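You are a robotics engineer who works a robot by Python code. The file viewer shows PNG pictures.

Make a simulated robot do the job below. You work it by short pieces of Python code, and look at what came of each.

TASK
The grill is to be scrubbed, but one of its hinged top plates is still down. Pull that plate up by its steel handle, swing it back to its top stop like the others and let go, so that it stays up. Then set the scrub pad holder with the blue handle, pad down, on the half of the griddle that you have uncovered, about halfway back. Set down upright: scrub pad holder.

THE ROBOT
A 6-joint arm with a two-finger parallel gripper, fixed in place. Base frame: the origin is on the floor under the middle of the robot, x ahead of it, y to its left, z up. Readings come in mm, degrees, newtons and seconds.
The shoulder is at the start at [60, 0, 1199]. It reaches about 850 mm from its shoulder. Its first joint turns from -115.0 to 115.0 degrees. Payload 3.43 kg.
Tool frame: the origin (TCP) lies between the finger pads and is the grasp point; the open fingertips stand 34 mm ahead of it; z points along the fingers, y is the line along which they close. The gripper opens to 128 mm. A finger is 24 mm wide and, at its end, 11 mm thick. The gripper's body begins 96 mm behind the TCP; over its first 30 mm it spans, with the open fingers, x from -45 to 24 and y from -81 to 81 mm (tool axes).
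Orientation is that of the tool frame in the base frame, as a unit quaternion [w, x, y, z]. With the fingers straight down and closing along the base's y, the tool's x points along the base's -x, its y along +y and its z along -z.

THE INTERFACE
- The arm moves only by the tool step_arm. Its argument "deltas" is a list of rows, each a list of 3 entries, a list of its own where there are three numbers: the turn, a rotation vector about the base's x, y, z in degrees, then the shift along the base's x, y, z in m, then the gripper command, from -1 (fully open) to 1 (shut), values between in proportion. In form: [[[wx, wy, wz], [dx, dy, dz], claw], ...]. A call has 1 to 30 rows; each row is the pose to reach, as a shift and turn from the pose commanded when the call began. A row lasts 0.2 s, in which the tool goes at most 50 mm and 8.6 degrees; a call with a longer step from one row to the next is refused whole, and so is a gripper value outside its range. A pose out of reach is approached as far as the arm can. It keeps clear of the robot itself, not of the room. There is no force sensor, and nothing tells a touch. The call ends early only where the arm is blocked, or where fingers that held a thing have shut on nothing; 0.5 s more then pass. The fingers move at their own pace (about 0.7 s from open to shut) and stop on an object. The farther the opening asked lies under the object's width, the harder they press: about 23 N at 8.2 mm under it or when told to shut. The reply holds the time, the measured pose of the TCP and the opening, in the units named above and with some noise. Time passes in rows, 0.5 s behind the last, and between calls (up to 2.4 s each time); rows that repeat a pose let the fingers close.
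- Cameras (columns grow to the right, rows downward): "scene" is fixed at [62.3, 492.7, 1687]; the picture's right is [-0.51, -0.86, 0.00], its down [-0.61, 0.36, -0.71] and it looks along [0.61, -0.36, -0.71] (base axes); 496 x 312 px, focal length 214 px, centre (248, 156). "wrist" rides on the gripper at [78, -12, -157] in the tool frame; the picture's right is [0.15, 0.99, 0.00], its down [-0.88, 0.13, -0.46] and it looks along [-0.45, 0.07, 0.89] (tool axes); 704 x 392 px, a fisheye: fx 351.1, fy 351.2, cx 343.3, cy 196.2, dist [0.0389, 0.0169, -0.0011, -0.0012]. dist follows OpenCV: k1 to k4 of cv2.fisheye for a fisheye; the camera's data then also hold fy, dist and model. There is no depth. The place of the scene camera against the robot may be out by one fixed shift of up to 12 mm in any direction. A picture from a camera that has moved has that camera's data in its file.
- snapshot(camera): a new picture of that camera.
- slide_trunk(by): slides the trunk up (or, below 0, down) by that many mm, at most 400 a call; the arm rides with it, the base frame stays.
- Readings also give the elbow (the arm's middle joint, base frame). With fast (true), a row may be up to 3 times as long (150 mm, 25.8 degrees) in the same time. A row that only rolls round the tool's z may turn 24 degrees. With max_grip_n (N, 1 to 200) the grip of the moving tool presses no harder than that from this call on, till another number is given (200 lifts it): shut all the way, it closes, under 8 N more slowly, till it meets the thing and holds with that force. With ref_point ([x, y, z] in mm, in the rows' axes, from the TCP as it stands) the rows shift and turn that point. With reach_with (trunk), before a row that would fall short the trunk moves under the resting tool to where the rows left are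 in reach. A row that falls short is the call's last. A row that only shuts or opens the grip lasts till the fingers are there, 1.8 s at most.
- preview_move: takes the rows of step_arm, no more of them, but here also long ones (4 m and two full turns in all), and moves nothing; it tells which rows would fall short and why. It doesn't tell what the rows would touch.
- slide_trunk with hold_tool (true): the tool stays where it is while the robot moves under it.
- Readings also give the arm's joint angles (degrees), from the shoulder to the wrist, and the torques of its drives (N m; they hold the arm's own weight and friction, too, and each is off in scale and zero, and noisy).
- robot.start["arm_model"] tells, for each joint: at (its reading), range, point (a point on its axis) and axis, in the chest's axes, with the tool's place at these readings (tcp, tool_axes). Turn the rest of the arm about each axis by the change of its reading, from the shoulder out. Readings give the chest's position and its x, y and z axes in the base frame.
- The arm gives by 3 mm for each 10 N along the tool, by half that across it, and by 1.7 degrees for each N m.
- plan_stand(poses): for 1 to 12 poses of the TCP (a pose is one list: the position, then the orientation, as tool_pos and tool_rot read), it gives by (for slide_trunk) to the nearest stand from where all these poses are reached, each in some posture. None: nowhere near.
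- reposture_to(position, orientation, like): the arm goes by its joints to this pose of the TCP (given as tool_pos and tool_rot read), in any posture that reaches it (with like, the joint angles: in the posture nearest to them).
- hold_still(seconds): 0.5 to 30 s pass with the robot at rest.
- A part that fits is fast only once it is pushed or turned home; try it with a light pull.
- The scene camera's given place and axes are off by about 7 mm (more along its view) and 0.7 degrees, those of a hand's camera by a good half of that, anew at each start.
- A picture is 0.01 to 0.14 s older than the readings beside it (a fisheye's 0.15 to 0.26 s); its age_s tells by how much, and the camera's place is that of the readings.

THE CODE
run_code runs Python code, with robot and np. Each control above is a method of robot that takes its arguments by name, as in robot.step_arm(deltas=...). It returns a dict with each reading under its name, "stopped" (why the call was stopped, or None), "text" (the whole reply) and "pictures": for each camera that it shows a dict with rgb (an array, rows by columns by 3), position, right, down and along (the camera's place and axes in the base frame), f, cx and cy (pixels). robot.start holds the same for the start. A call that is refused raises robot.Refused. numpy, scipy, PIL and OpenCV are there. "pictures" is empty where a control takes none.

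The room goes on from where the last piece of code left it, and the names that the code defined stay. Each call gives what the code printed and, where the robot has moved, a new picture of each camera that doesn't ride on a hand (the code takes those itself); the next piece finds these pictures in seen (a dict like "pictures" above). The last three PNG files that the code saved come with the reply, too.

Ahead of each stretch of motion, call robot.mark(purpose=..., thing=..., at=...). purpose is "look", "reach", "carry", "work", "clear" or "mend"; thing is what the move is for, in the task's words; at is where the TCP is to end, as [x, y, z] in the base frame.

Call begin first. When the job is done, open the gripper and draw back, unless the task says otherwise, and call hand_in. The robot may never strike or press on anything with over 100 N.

Request:
begin()

```text
The code runs in /workdir/runs/start0.
t: 0.0
tool_pos: [367.2, -75.0, 1400.1]
tool_rot: [0.0, 0.0, 1.0, 0.0]
finger_gap: 128.0
joint angles: [13.7, 4.1, 0.0, 60.9, 0.0, 115.0, -13.7]
joint torques: [0.46, -6.91, -0.07, -4.48, -0.04, 0.09, -0.07]
elbow: [111.5, -11.9, 1490.8]
trunk travel left (down, up): [-879.0, 111.0]
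chest position: [0.7, 0.2, 1199.0]
chest axes: [[1.0, 0.0002, 0.0], [-0.0002, 1.0, 0.0], [0.0, 0.0, 1.0]]
at 0 s; pictures: scene
```

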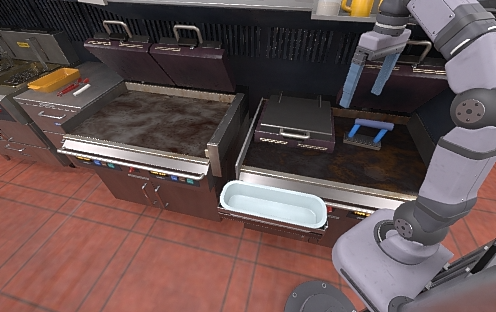

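```python
from PIL import Image
import json
s=robot.start
for k,v in s.items():
    if k not in('pictures',): print(k,v)
def save(p,name,scale=1,crop=None):
    im=Image.fromarray(p['rgb'])
    if crop: im=im.crop(crop)
    im=im.resize((int(im.width*scale),int(im.height*scale)),Image.LANCZOS); im.save(name)
a=robot.snapshot(camera='scene'); b=robot.snapshot(camera='wrist')
S0=a['pictures']['scene'];W0=b['pictures']['wrist']
print({k:v for k,v in S0.items() if k!='rgb'});print({k:v for k,v in W0.items() if k!='rgb'})
save(S0,'s0.png',3);save(W0,'w0.png',2)
```

```text
stopped None
text t: 0.0
tool_pos: [367.2, -75.0, 1400.1]
tool_rot: [0.0, 0.0, 1.0, 0.0]
finger_gap: 128.0
joint angles: [13.7, 4.1, 0.0, 60.9, 0.0, 115.0, -13.7]
joint torques: [0.46, -6.91, -0.07, -4.48, -0.04, 0.09, -0.07]
elbow: [111.5, -11.9, 1490.8]
trunk travel left (down, up): [-879.0, 111.0]
chest position: [0.7, 0.2, 1199.0]
chest axes: [[1.0, 0.0002, 0.0], [-0.0002, 1.0, 0.0], [0.0, 0.0, 1.0]]
t 0.0
tool_pos [367.2, -75.0, 1400.1]
tool_rot [0.0, 0.0, 1.0, 0.0]
finger_gap 128.0
joint angles [13.7, 4.1, 0.0, 60.9, 0.0, 115.0, -13.7]
joint torques [0.46, -6.91, -0.07, -4.48, -0.04, 0.09, -0.07]
elbow [111.5, -11.9, 1490.8]
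trunk travel left (down, up) [-879.0, 111.0]
chest position [0.7, 0.2, 1199.0]
chest axes [[1.0, 0.0002, 0.0], [-0.0002, 1.0, 0.0], [0.0, 0.0, 1.0]]
arm_model {'at': [13.69, 4.13, 0.0, 60.88, 0.0, 114.99, -13.7], 'range': [[-112.0, 112.0], [-18.0, 155.0], [0.0, 0.0], [2.0, 147.0], [-164.0, 164.0], [-115.0, 115.0], [-172.0, 172.0]], 'point': [[60.0, 0.0, -100.0], [60.0, 0.0, 0.0], [66.2, -1.5, 88.9], [114.7, -13.3, 293.7], [185.7, -30.6, 366.4], [367.1, -74.8, 453.5], [367.1, -74.8, 383.5]], 'axis': [[0.0, 0.0, -1.0], [0.2367, 0.9716, 0.0], [0.0, 0.0, 0.0], [0.2367, 0.9716, 0.0], [0.8806, -0.2146, 0.4225], [0.2367, 0.9716, 0.0], [0.0, -0.0001, -1.0]], 'slides': [False, False, False, False, False, False, False], 'tcp': [367.1, -74.8, 202.5], 'tool_axes': [[-1.0, -0.0001, 0.0], [-0.0001, 1.0, -0.0001], [0.0, -0.0001, -1.0]]}
{'position': array([  62.3,  492.7, 1687. ]), 'right': array([-0.5122, -0.8589,  0.    ]), 'down': array([-0.6061,  0.3615, -0.7085]), 'along': array([ 0.6085, -0.3629, -0.7057]), 'f': 213.5, 'cx': 248.0, 'cy': 156.0, 'age_s': 0.127}
{'position': array([ 287.7,  -85.4, 1557.8]), 'right': array([-1.468e-01,  9.892e-01, -5.000e-04]), 'down': array([0.8804, 0.1309, 0.4558]), 'along': array([ 0.4509,  0.0665, -0.89  ]), 'f': 351.1, 'cx': 343.3, 'cy': 196.2, 'fy': 351.2, 'dist': array([ 0.0389,  0.0169, -0.0011, -0.0012]), 'model': 'fisheye', 'age_s': 0.203}
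at 0 s; pictures: s0.png, w0.png
```

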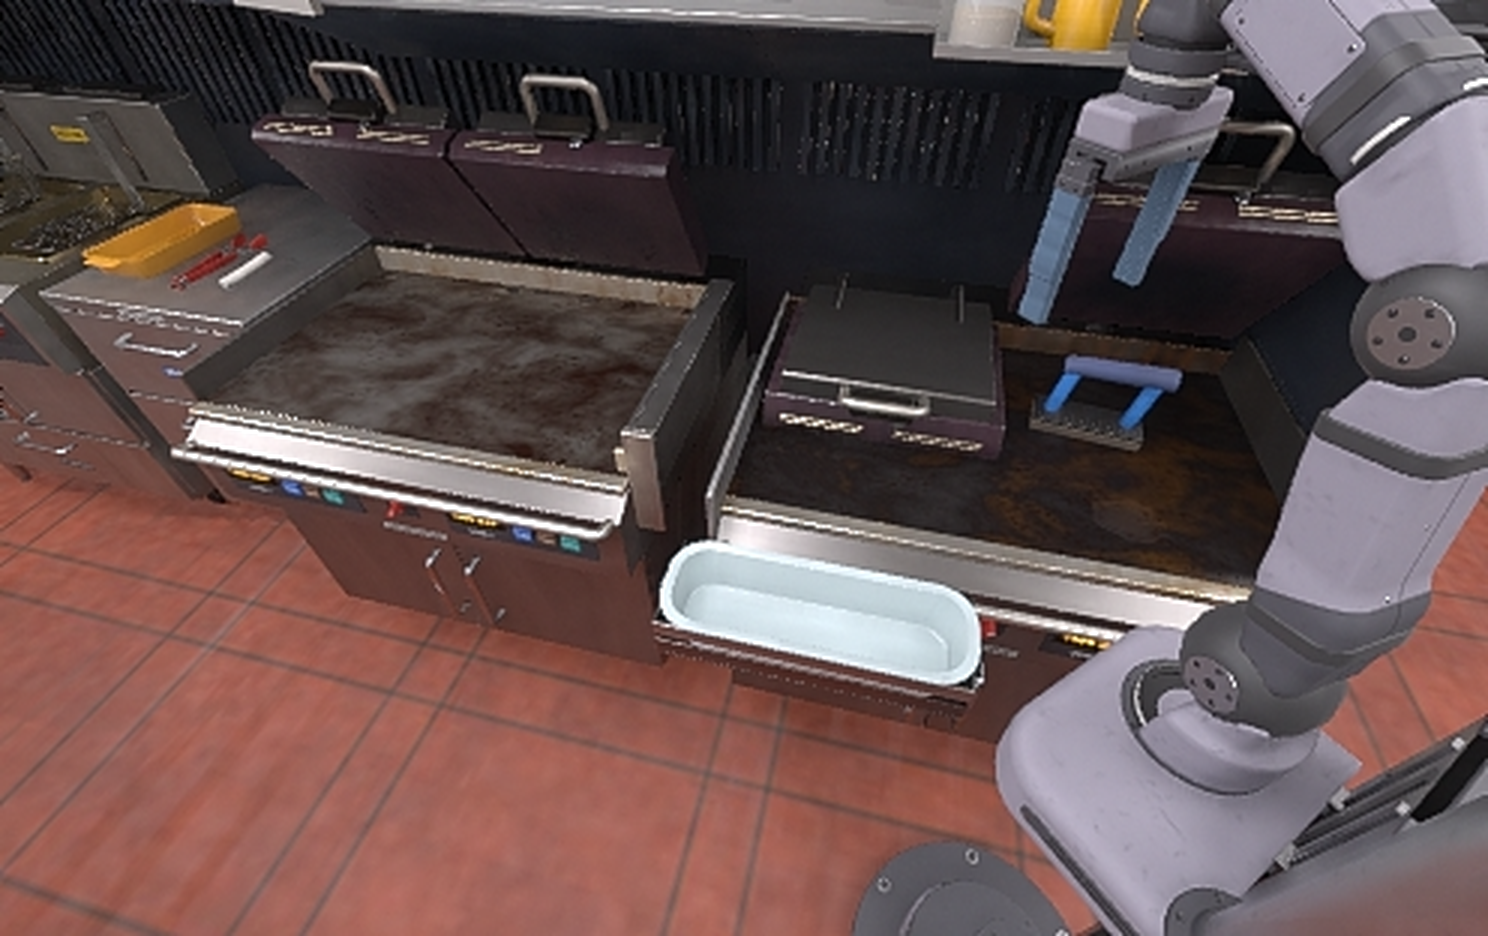

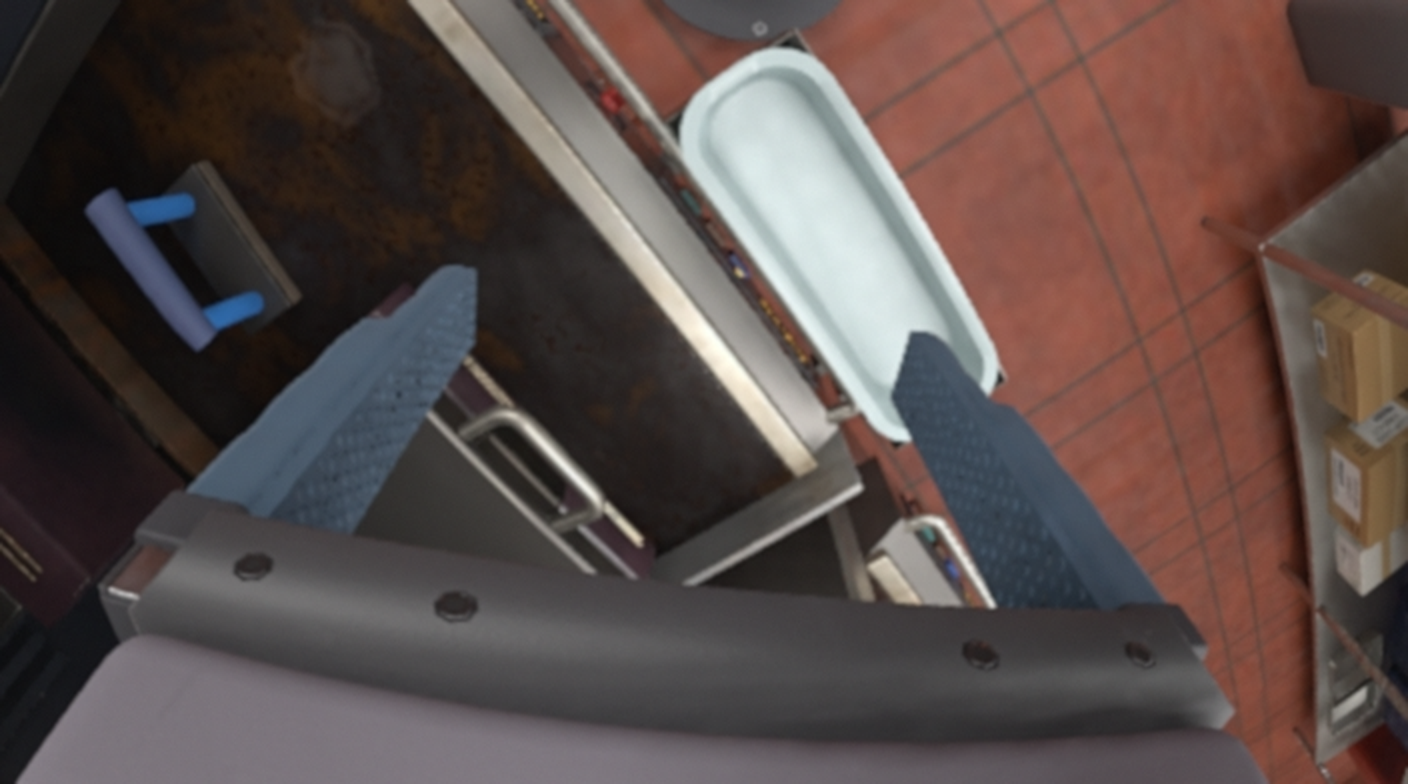

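```python
import cv2
from scipy.spatial.transform import Rotation as Rot
def ray(p,u,v):
    if p.get('model')=='fisheye':
        K=np.array([[p['f'],0,p['cx']],[0,p['fy'],p['cy']],[0,0,1.]])
        xd=(u-p['cx'])/p['f']; yd=(v-p['cy'])/p['fy']; rd=np.hypot(xd,yd); k=p['dist']; th=rd
        for i in range(20): th=rd/(1+k[0]*th**2+k[1]*th**4+k[2]*th**6+k[3]*th**8)
        c=np.array([xd/rd*np.sin(th),yd/rd*np.sin(th),np.cos(th)])
    else:
        c=np.array([(u-p['cx'])/p['f'],(v-p['cy'])/p['f'],1.])
    d=c[0]*np.array(p['right'])+c[1]*np.array(p['down'])+c[2]*np.array(p['along'])
    return np.array(p['position'],float),d/np.linalg.norm(d)
def proj(p,X):
    d=np.array(X,float)-np.array(p['position']); c=np.array([d@p['right'],d@p['down'],d@p['along']])
    if p.get('model')=='fisheye':
        r=np.hypot(c[0],c[1]); th=np.arctan2(r,c[2]);k=p['dist']; rd=th*(1+k[0]*th**2+k[1]*th**4+k[2]*th**6+k[3]*th**8)
        return np.array([p['cx']+p['f']*rd*c[0]/r,p['cy']+p['fy']*rd*c[1]/r])
    return np.array([p['cx']+p['f']*c[0]/c[2],p['cy']+p['f']*c[1]/c[2]])
def tri(*obs):
    A=np.zeros((3,3));b=np.zeros(3);R=[ray(*o) for o in obs]
    for o,d in R:
        M=np.eye(3)-np.outer(d,d);A+=M;b+=M@o
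    X=np.linalg.solve(A,b)
    return X.round(1),[round(float(np.linalg.norm(np.cross(X-o,d))),1) for o,d in R]
def onz(p,u,v,z):
    o,d=ray(p,u,v); return (o+d*(z-o[2])/d[2]).round(1)
from PIL import ImageDraw
def zoom(p,name,crop,scale,gain=1.0,step=10,pts=()):
    rgb=(255*(p['rgb']/255.)**(1/gain)).astype(np.uint8)
    im=Image.fromarray(rgb).crop(crop); im=im.resize((im.width*scale,im.height*scale),Image.BICUBIC)
    d=ImageDraw.Draw(im)
    for u in range(-(-crop[0]//step)*step,crop[2],step):
        x=(u-crop[0]+.5)*scale; d.line([x,0,x,8],fill='yellow'); d.text((x+2,8),str(u),fill='yellow')
        for v in range(-(-crop[1]//step)*step,crop[3],step):
            y=(v-crop[1]+.5)*scale; d.point([x,y],fill='yellow');d.point([x+1,y],fill='yellow')
    for v in range(-(-crop[1]//step)*step,crop[3],step):
        y=(v-crop[1]+.5)*scale; d.line([0,y,8,y],fill='yellow'); d.text((10,y-4),str(v),fill='yellow')
    for X in pts:
        u,v=proj(p,X); x=(u-crop[0]+.5)*scale;y=(v-crop[1]+.5)*scale; d.ellipse([x-3,y-3,x+3,y+3],outline='lime')
    im.save(name)
def avg(cam,n=6):
    ps=[robot.snapshot(camera=cam)['pictures'][cam] for i in range(n)]
    p=dict(ps[-1]); p['rgb']=np.mean([q['rgb'].astype(float) for q in ps],0).astype(np.uint8); return p
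S0=avg('scene');W0=avg('wrist')
zoom(S0,'a.png',(235,80,415,190),8,1.5)
zoom(W0,'b.png',(180,130,360,310),7,1.5)
zoom(S0,'c.png',(70,5,260,130),7,1.6)
```

```text
at 0 s; pictures: a.png, b.png, c.png
```

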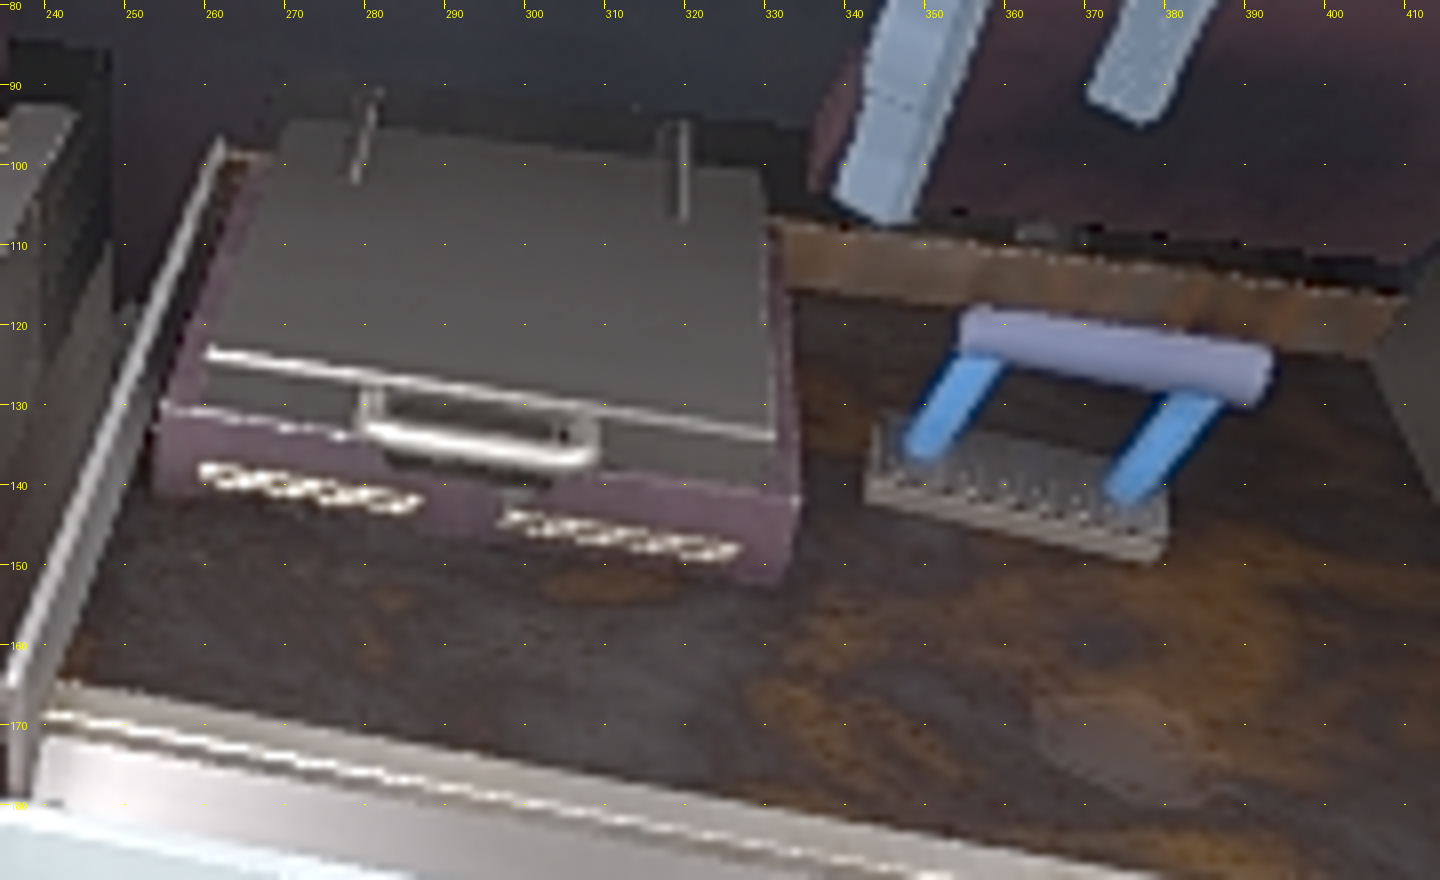

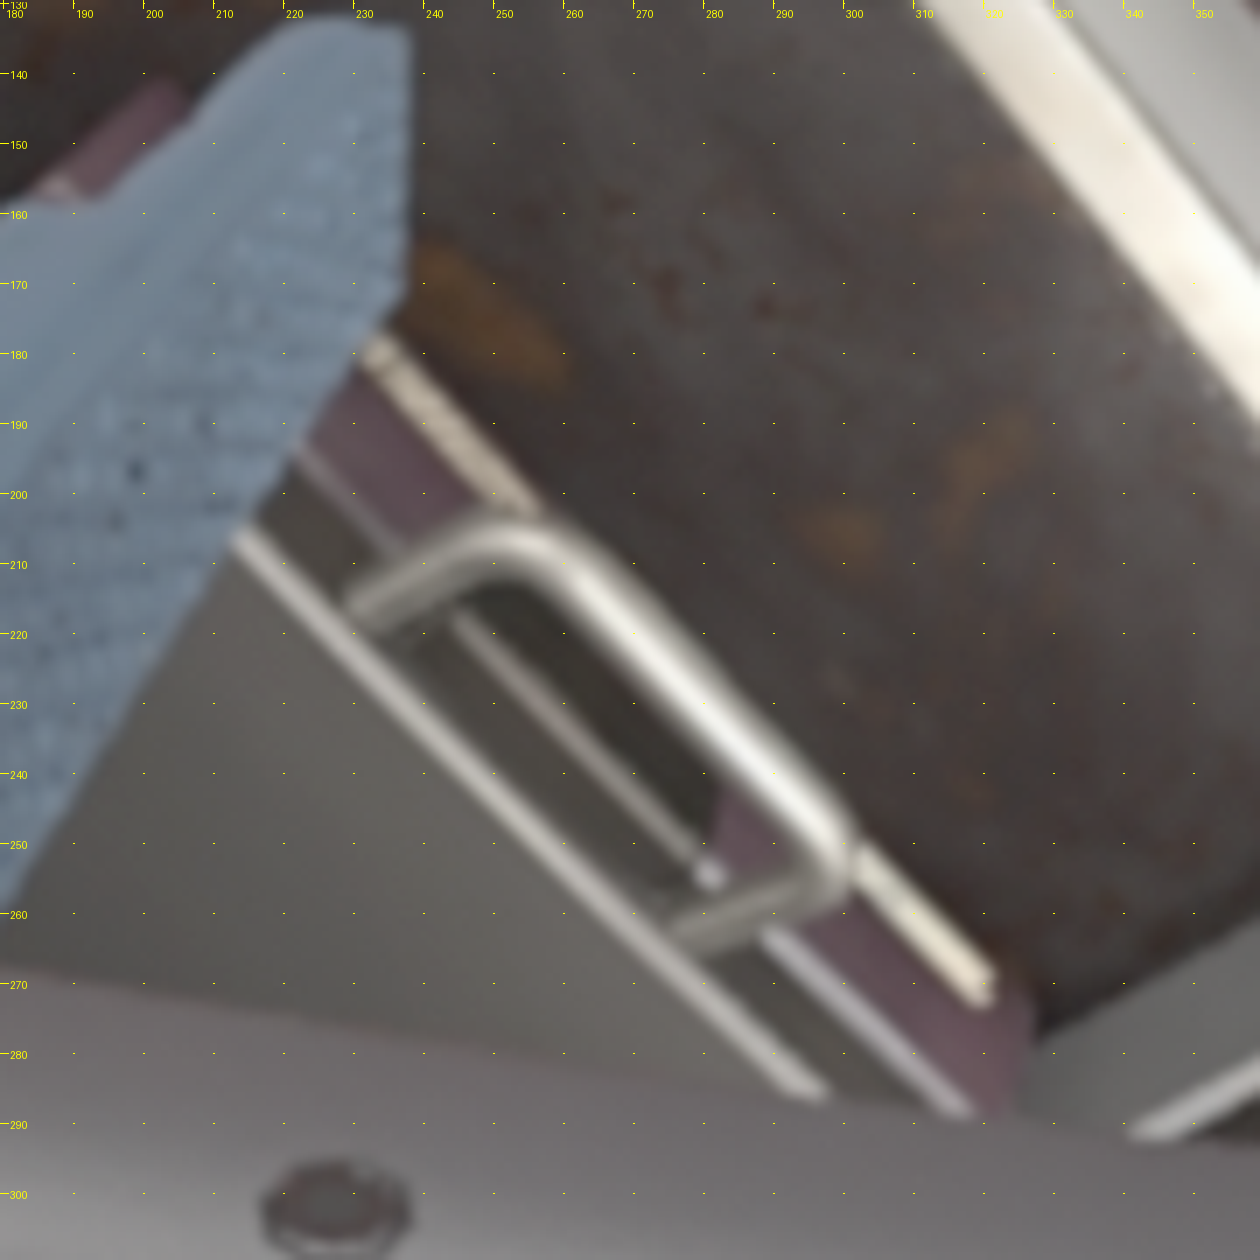

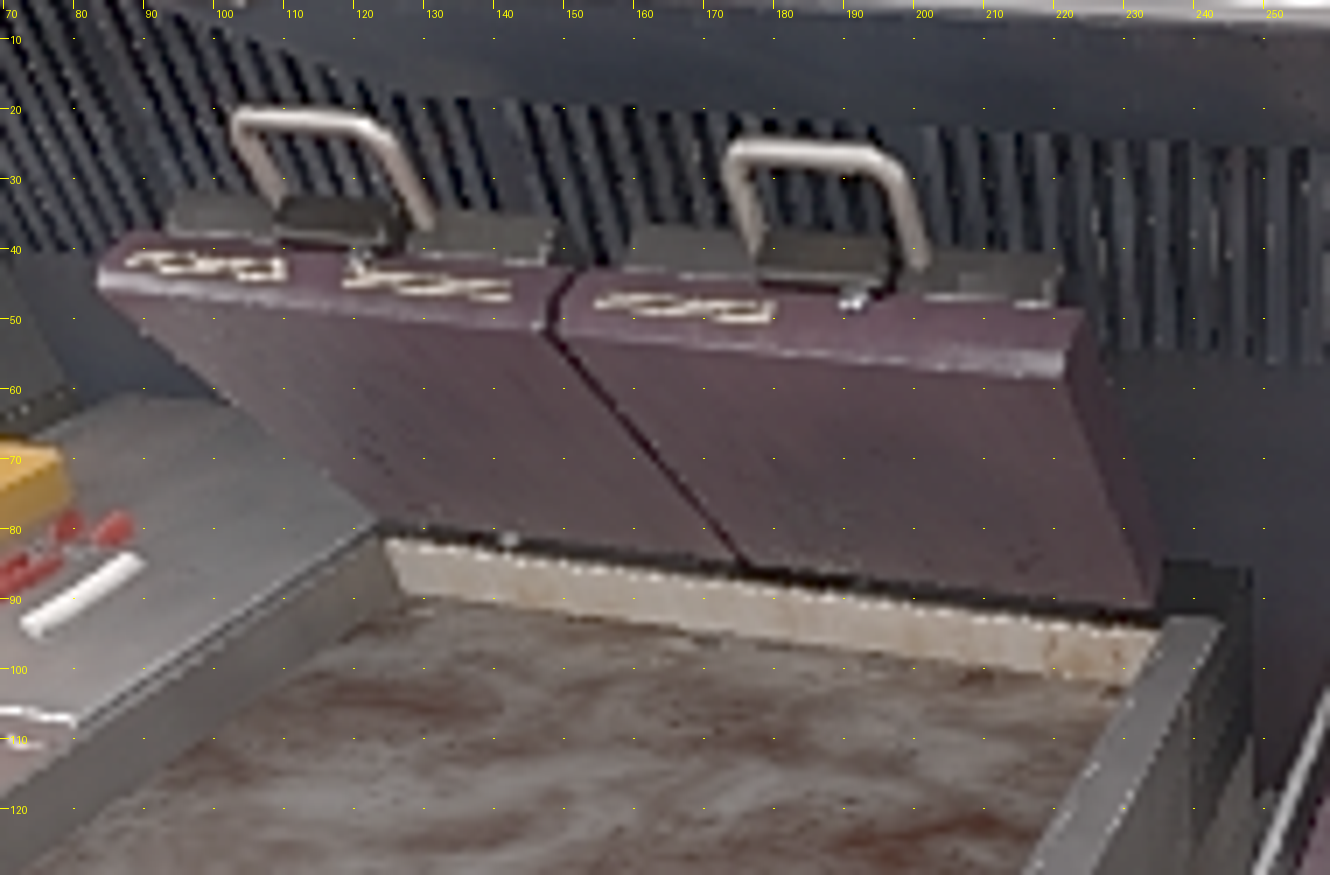

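```python
zoom(W0,'a.png',(0,40,200,220),7,1.6)
zoom(W0,'b.png',(290,0,520,300),4,1.2)
zoom(S0,'c.png',(320,0,470,130),9,1.6)
```

```text
at 0 s; pictures: a.png, b.png, c.png
```

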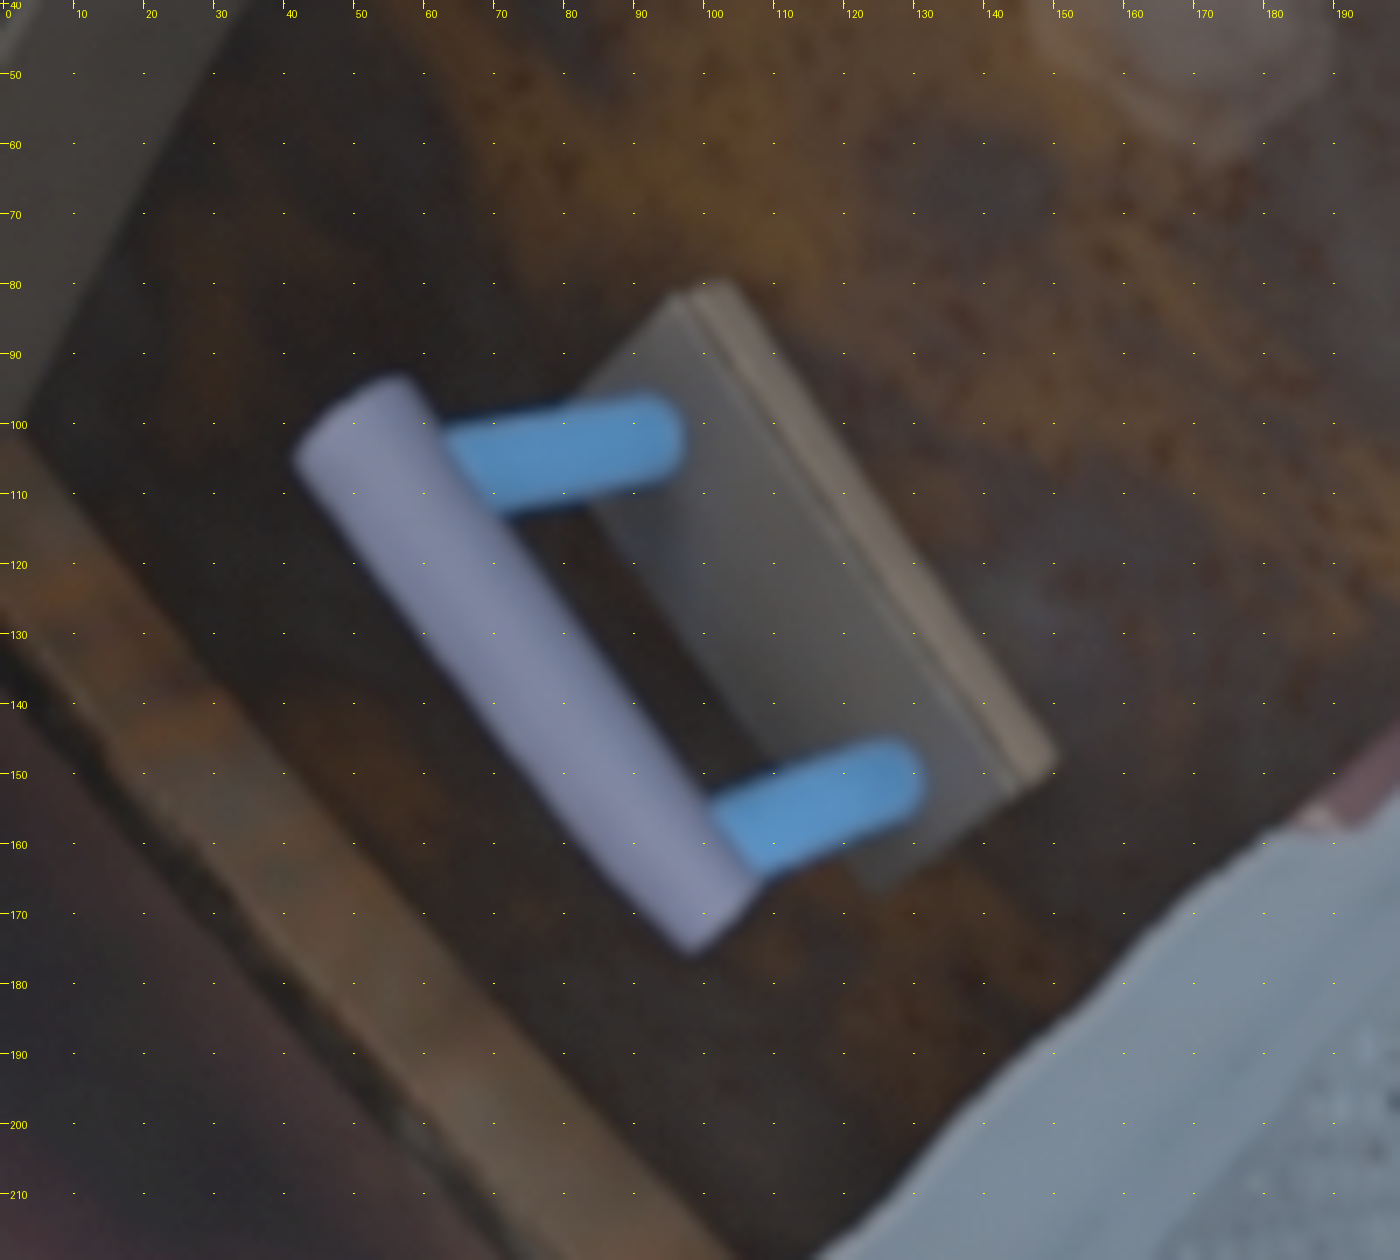

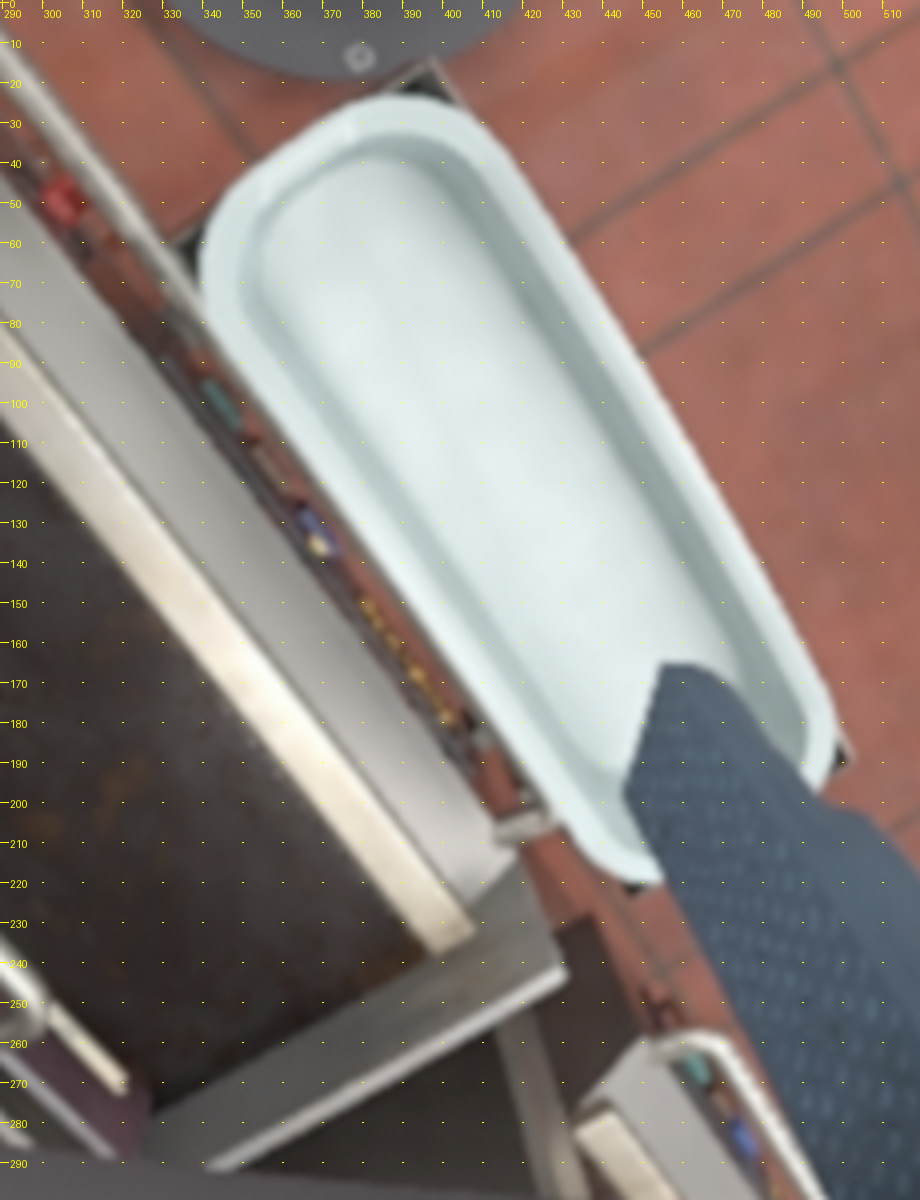

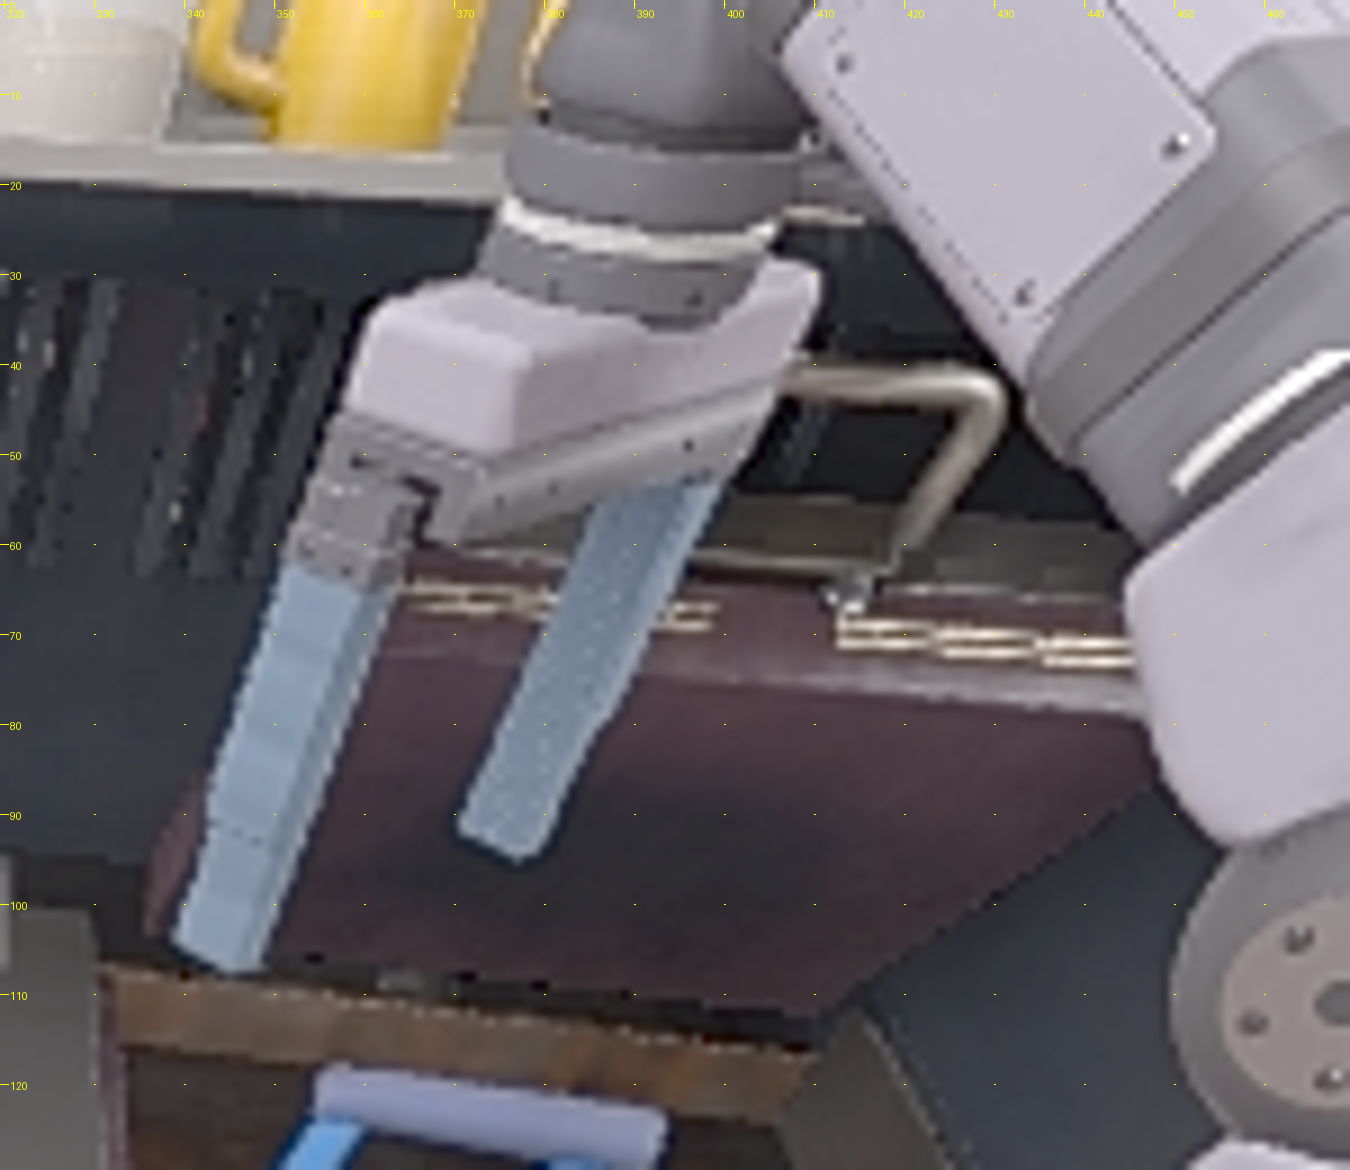

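```python
zoom(S0,'a.png',(200,140,420,260),6,1.2)
zoom(W0,'b.png',(0,120,120,392),4,2.2)
```

```text
at 0 s; pictures: a.png, b.png
```

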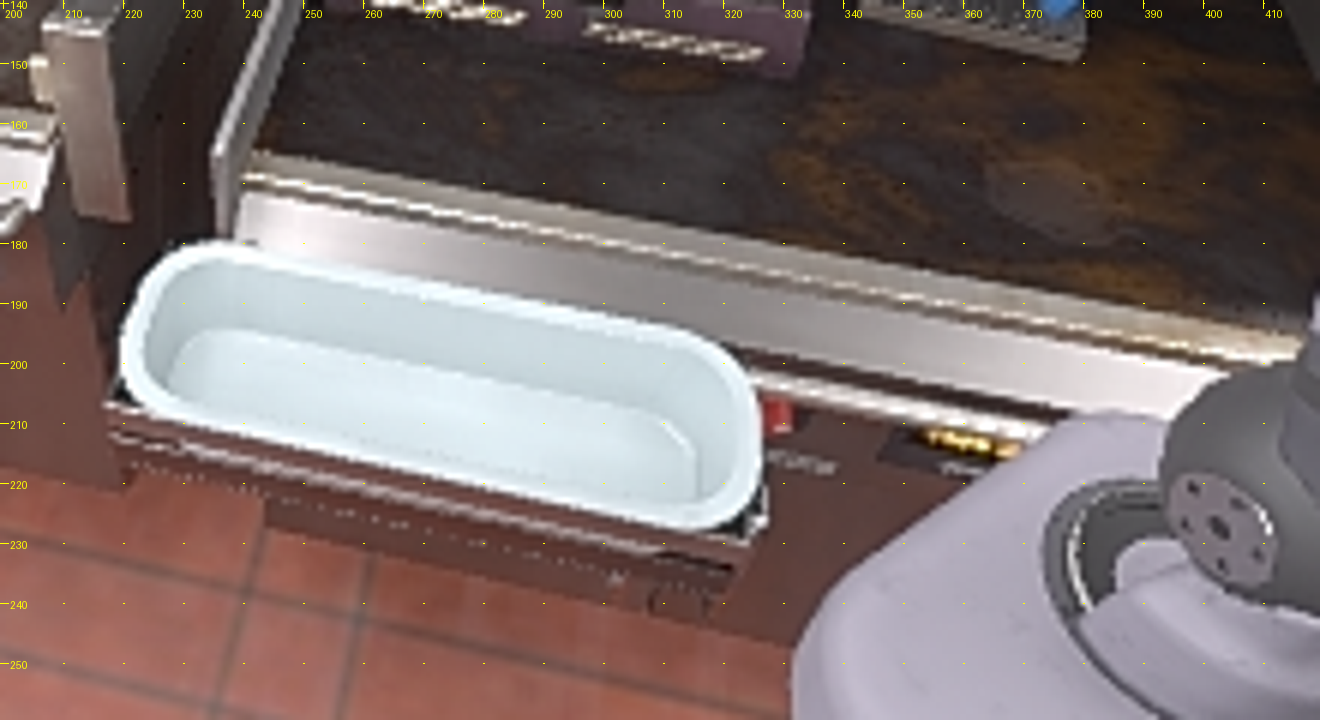

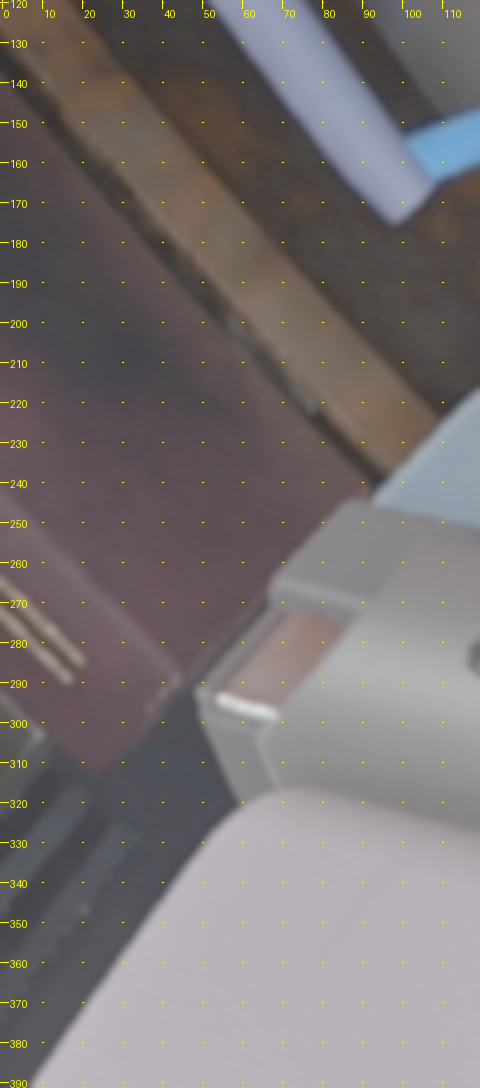

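```python
T={
'hR corner':((308.3,137),(252,204.5)),
'hL corner':((279.5,133.2),(301,254)),
'hR root':((307.8,131),(231,218)),
'hL root':((281,127.5),(276,264.5)),
'plate FR bottom':((332,152.5),(204,141)),
'plate FR top':((334,142),(187,156)),
'plate FL bottom':((253.5,141),(327,274)),
'holder bar R end':((392.5,126.3),(49,99)),
'holder bar L end':((355.5,121),(103,170.5)),
'post R foot':((375,141),(91,102)),
'post L foot':((349.5,135.3),(125,151)),
'pad FR bottom':((379,150),(103,79.5)),
'pad FL bottom':((342.7,142),(150.5,148)),
'griddle BR':((405,124.5),(4,101)),
'griddle FL':((242,164),(396,238)),
'side top front':((236,165),(430,243)),
'red':((329,208),(305,49)),
'rack FR':((324,230),(397,15)),
'rack FL':((217,206.5),(502,189)),
'stain':((374,172.5),(168,35)),
'orange':((311,153),(247,175)),
'latch':((299,141),(281,254)),
}
P={}
for k,(a,b) in T.items():
    P[k],e=tri((S0,*a),(W0,*b));print(k,P[k],e)
for nm,X in (('tipL',[367.2,-75+69,1366]),('tipR',[367.2,-75-69,1366])): print(nm,proj(S0,X),proj(W0,X))
```

```text
hR corner [ 630.8 -212.6  975.4] [4.0, 4.0]
hL corner [ 738.  -108.1  968.9] [4.1, 4.1]
hR root [ 680.4 -259.6  960.2] [5.9, 5.9]
hL root [ 792.2 -162.   949.4] [4.8, 4.8]
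plate FR bottom [ 557.3 -353.2  856.6] [3.6, 3.6]
plate FR top [ 577.1 -371.5  909.5] [5.9, 5.9]
plate FL bottom [889.9 -40.1 835.4] [0.4, 0.4]
holder bar R end [ 450.8 -643.9  995.9] [6.8, 6.8]
holder bar L end [ 605.2 -548.2  968.9] [4.7, 4.7]
post R foot [ 491.  -641.3  862.5] [7.6, 7.6]
post L foot [ 608.3 -561.6  854.8] [7.4, 7.4]
pad FR bottom [ 438.8 -614.1  846.2] [5.9, 5.9]
pad FL bottom [ 600.9 -501.6  833.6] [6.1, 6.1]
griddle BR [ 499.8 -958.3  858.4] [7.5, 7.5]
griddle FL [752.6 116.1 838.6] [4.0, 4.0]
side top front [706.7 176.6 910.3] [1.2, 1.2]
red [ 349.9 -164.4  728.2] [3.7, 3.7]
rack FR [248.4  13.6 850.9] [4.1, 4.1]
rack FL [578.5 344.6 843.7] [4.2, 4.2]
stain [ 339.3 -439.   850.6] [9.8, 9.8]
orange [ 623.8 -254.6  850.4] [1.1, 1.1]
latch [ 663.7 -145.7 1003.6] [39.4, 39.4]
tipL [345.9815534  106.44414668] [451.18219754 184.86017847]
tipR [377.70011586  93.74183568] [227.19316596 154.2788675 ]
at 0 s; pictures: none, as the robot has not moved
```

```python
def projN(p,X):
    d=X-np.array(p['position']); c=np.stack([d@p['right'],d@p['down'],d@p['along']],-1)
    if p.get('model')=='fisheye':
        r=np.hypot(c[...,0],c[...,1]); th=np.arctan2(r,c[...,2]);k=p['dist']; rd=th*(1+k[0]*th**2+k[1]*th**4+k[2]*th**6+k[3]*th**8)
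        return np.stack([p['cx']+p['f']*rd*c[...,0]/r,p['cy']+p['fy']*rd*c[...,1]/r],-1)
    return np.stack([p['cx']+p['f']*c[...,0]/c[...,2],p['cy']+p['f']*c[...,1]/c[...,2]],-1)
def frame(a):
    a=np.radians(a); return np.array([np.cos(a),np.sin(a),0]),np.array([np.sin(a),-np.cos(a),0])
U,V=frame(44);Z=np.array([0,0,1.])
def G(u,v,z): return u*U+v*V+z*Z
def toG(X): X=np.array(X,float);return np.array([X@U,X@V,X[2]]).round(1)
def ortho(p,z,ur=(700,-400),vr=(1150,200),res=2,gain=1.6):
    us=np.arange(ur[0],ur[1],-res);vs=np.arange(vr[0],vr[1],-res)
    uu,vv=np.meshgrid(us,vs);X=uu[...,None]*U+vv[...,None]*V+z*Z
    m=projN(p,X).astype(np.float32)
    im=cv2.remap(p['rgb'],m[...,0],m[...,1],cv2.INTER_CUBIC)
    return (255*(im/255.)**(1/gain)).astype(np.uint8)
Image.fromarray(np.hstack([ortho(S0,848,res=1.5),ortho(W0,848,res=1.5)])).save('a.png')
Image.fromarray(np.hstack([ortho(S0,0,(1700,-400),(800,-1100),3,1),ortho(W0,0,(1700,-400),(800,-1100),3,1)])).save('b.png')
def onu(p,a,b,u):
    o,d=ray(p,a,b); return toG(o+d*(u-o@U)/(d@U))
for k in P: print(k,toG(P[k]))
print(onu(S0,430,41.5,-153))
```

```text
hR corner [306.1 591.1 975.4]
hL corner [455.8 590.4 968.9]
hR root [309.1 659.4 960.2]
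hL root [457.3 666.8 949.4]
plate FR bottom [155.5 641.2 856.6]
plate FR top [157.1 668.1 909.5]
plate FL bottom [612.3 647.  835.4]
holder bar R end [-123.   776.3  995.9]
holder bar L end [ 54.5 814.7 968.9]
post R foot [-92.3 802.4 862.5]
post L foot [ 47.5 826.5 854.8]
pad FR bottom [-110.9  746.6  846.2]
pad FL bottom [ 83.8 778.2 833.6]
griddle BR [-306.2 1036.5  858.4]
griddle FL [622.  439.3 838.6]
side top front [631.  363.9 910.3]
red [137.5 361.3 728.2]
rack FR [188.1 162.8 850.9]
rack FL [655.5 154.  843.7]
stain [-60.9 551.5 850.6]
orange [271.9 616.5 850.4]
latch [ 376.2  565.9 1003.6]
[-153.   966.3 1360. ]
at 0 s; pictures: a.png, b.png
```

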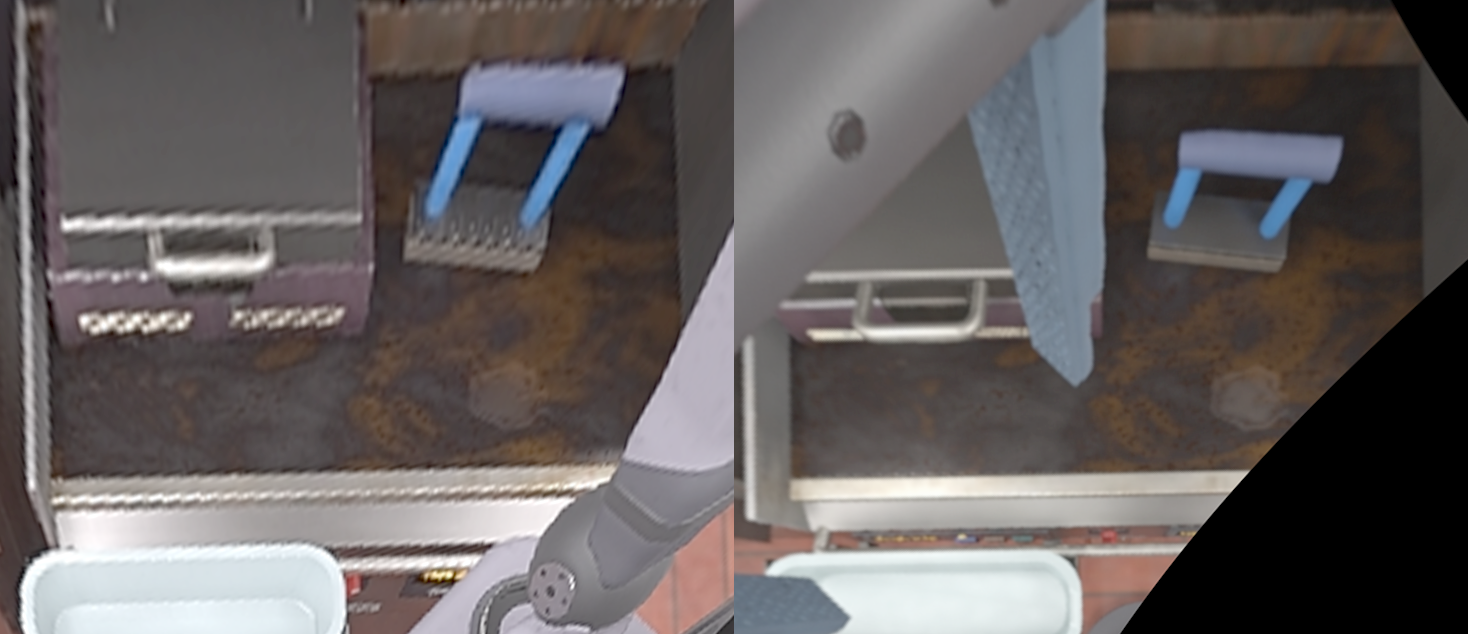

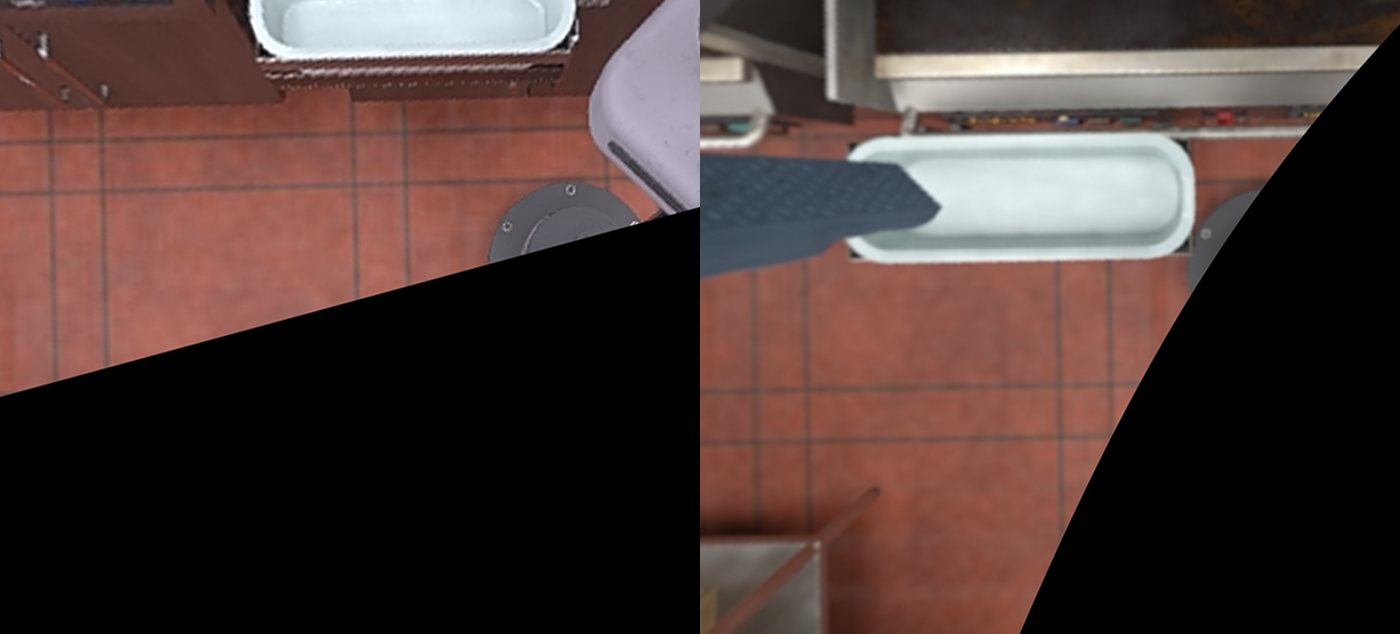

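```python
from scipy.optimize import least_squares
from scipy.ndimage import map_coordinates, gaussian_filter
def samp(p,X,ch=None):
    m=projN(p,X); g=p['rgb'].astype(float); g=g.mean(2) if ch is None else g[...,ch]
    return map_coordinates(g,[m[...,1],m[...,0]],order=3,mode='nearest')
def linepts(p,kind,c,ts,z=0,w=30):
    out=[]
    for t in ts:
        o=np.arange(-w,w+.1,1.); tt=np.arange(-20,21,4.)
        oo,t2=np.meshgrid(o,tt)
        X=((c+oo)[...,None]*U+(t+t2)[...,None]*V) if kind=='u' else ((c+oo)[...,None]*V+(t+t2)[...,None]*U)
        pr=gaussian_filter(samp(p,X,0).mean(0),3); i=pr.argmin()
        if 3<i<len(o)-4 and np.median(pr)-pr[i]>8:
            Xc=G(c+o[i],t,0) if kind=='u' else G(t,c+o[i],0); out.append(proj(p,Xc))
    return out
L=[] # cam, kind, id, pix
def addL(cam,p,kind,id,c,ts):
    pts=linepts(p,kind,c,ts); print(cam,id,len(pts),[int(toG(onz(p,*q,0))[0 if kind=='u' else 1]) for q in pts])
    for q in pts: L.append((cam,kind,id,q))
addL('S',S0,'u','u1',1700-54*3,[-280,-200,-100,0,100,300,420])
addL('S',S0,'u','u2',1700-104*3,[-240,-150,-50,50,150,300,420])
addL('S',S0,'u','u3',1700-356*3,[-60,20,100,180,320,460])
addL('S',S0,'u','u4',1700-407*3,[0,100,180,320,460])
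addL('S',S0,'v','v1',800-136*3,[1650,1460,1300,1100,900,750,550,380,200])
addL('S',S0,'v','v2',800-186*3,[1650,1460,1300,1100,900,750,550,380,200])
addL('W',W0,'u','u1',1700-57*3,[-100,-200,-300,-450,-600,-700])
addL('W',W0,'u','u2',1700-108*3,[-50,-150,-300,-450,-600,-700])
addL('W',W0,'u','u3',1700-360*3,[-50,-150,-300,-450,-600,-700,-800])
addL('W',W0,'u','u4',1700-411*3,[-50,-150,-300,-450])
addL('W',W0,'v','v3',800-388*3,[1650,1460,1300,1100,900,750,550])
addL('W',W0,'v','v4',800-440*3,[1650,1460,1300,1100,900,750,550])
addL('W',W0,'v','v2',800-181*3,[150,100,60])
# griddle patch matches
A=ortho(S0,848,res=1.5).astype(np.float32);B=cv2.GaussianBlur(ortho(W0,848,res=1.5).astype(np.float32),(0,0),1.5)
GM=[]
for (x,y) in [(180,385),(290,375),(385,420),(410,350),(470,320),(500,400),(540,320),(590,350),(620,260),(570,410),(630,190),(250,430),(120,400)]:
    h=26; t=B[y-h:y+h,x-h:x+h]; r=cv2.matchTemplate(A[y-h-20:y+h+20,x-h-20:x+h+20],t,cv2.TM_CCOEFF_NORMED)
    _,mx,_,loc=cv2.minMaxLoc(r); dx,dy=loc[0]-20,loc[1]-20; print((x,y),dx,dy,round(mx,2))
    if mx>0.75: GM.append((proj(S0,G(700-(x+dx)*1.5,1150-(y+dy)*1.5,848)),proj(W0,G(700-x*1.5,1150-y*1.5,848))))
```

```text
S u1 7 [1536, 1537, 1540, 1541, 1543, 1547, 1549]
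S u2 7 [1383, 1385, 1387, 1389, 1390, 1393, 1397]
S u3 6 [631, 632, 634, 636, 640, 643]
S u4 5 [477, 480, 482, 485, 488]
S v1 9 [374, 380, 383, 387, 393, 397, 403, 408, 413]
S v2 9 [218, 224, 228, 235, 239, 244, 248, 253, 257]
W u1 6 [1539, 1537, 1536, 1533, 1530, 1528]
W u2 6 [1385, 1384, 1382, 1378, 1375, 1375]
W u3 6 [628, 627, 624, 621, 619, 617]
W u4 4 [472, 471, 469, 468]
W v3 7 [-374, -370, -366, -363, -361, -356, -353]
W v4 7 [-527, -524, -522, -518, -515, -513, -509]
W v2 1 [254]
(180, 385) -7 3 0.46
(290, 375) 4 16 0.2
(385, 420) -8 0 0.88
(410, 350) -8 1 0.89
(470, 320) -8 0 0.89
(500, 400) -9 -1 0.9
(540, 320) -9 -1 0.95
(590, 350) -5 -7 0.7
(620, 260) -9 -1 0.91
(570, 410) -20 -5 0.66
(630, 190) -10 1 0.72
(250, 430) -7 2 0.57
(120, 400) -19 18 0.64
at 0 s; pictures: none, as the robot has not moved
```

```python
for sy in(-1,1):
  for dx in(-12,12):
    for yy in (64,75):
        X=[367.2+dx,-75+sy*yy,1366.1];print(sy,dx,yy,proj(W0,X).round(1),proj(S0,X).round(1))
def corr(p,c):
    q=dict(p);M=np.stack([p['right'],p['down'],p['along']],1)
    q['position']=np.array(p['position'])+M@c[:3]; M2=M@Rot.from_rotvec(np.radians(c[3:6])).as_matrix()
    q['right'],q['down'],q['along']=M2.T; return q
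zoom(W0,'a.png',(190,115,270,195),10,1.3)
zoom(W0,'b.png',(425,145,505,225),10,1.5)
zoom(S0,'c.png',(270,265,370,312),12,1.5)
```

```text
-1 -12 64 [235.6 136.3] [380.2  95.9]
-1 -12 75 [217.9 134.2] [382.5  94.9]
-1 12 64 [234.7 173.6] [373.2  92.4]
-1 12 75 [217.8 171.4] [375.5  91.5]
1 -12 64 [448.9 166. ] [350.7 107.9]
1 -12 75 [465.4 168.8] [347.9 109.1]
1 12 64 [438.8 200.8] [343.9 103.9]
1 12 75 [454.7 203. ] [341.1 105. ]
at 0 s; pictures: a.png, b.png, c.png
```

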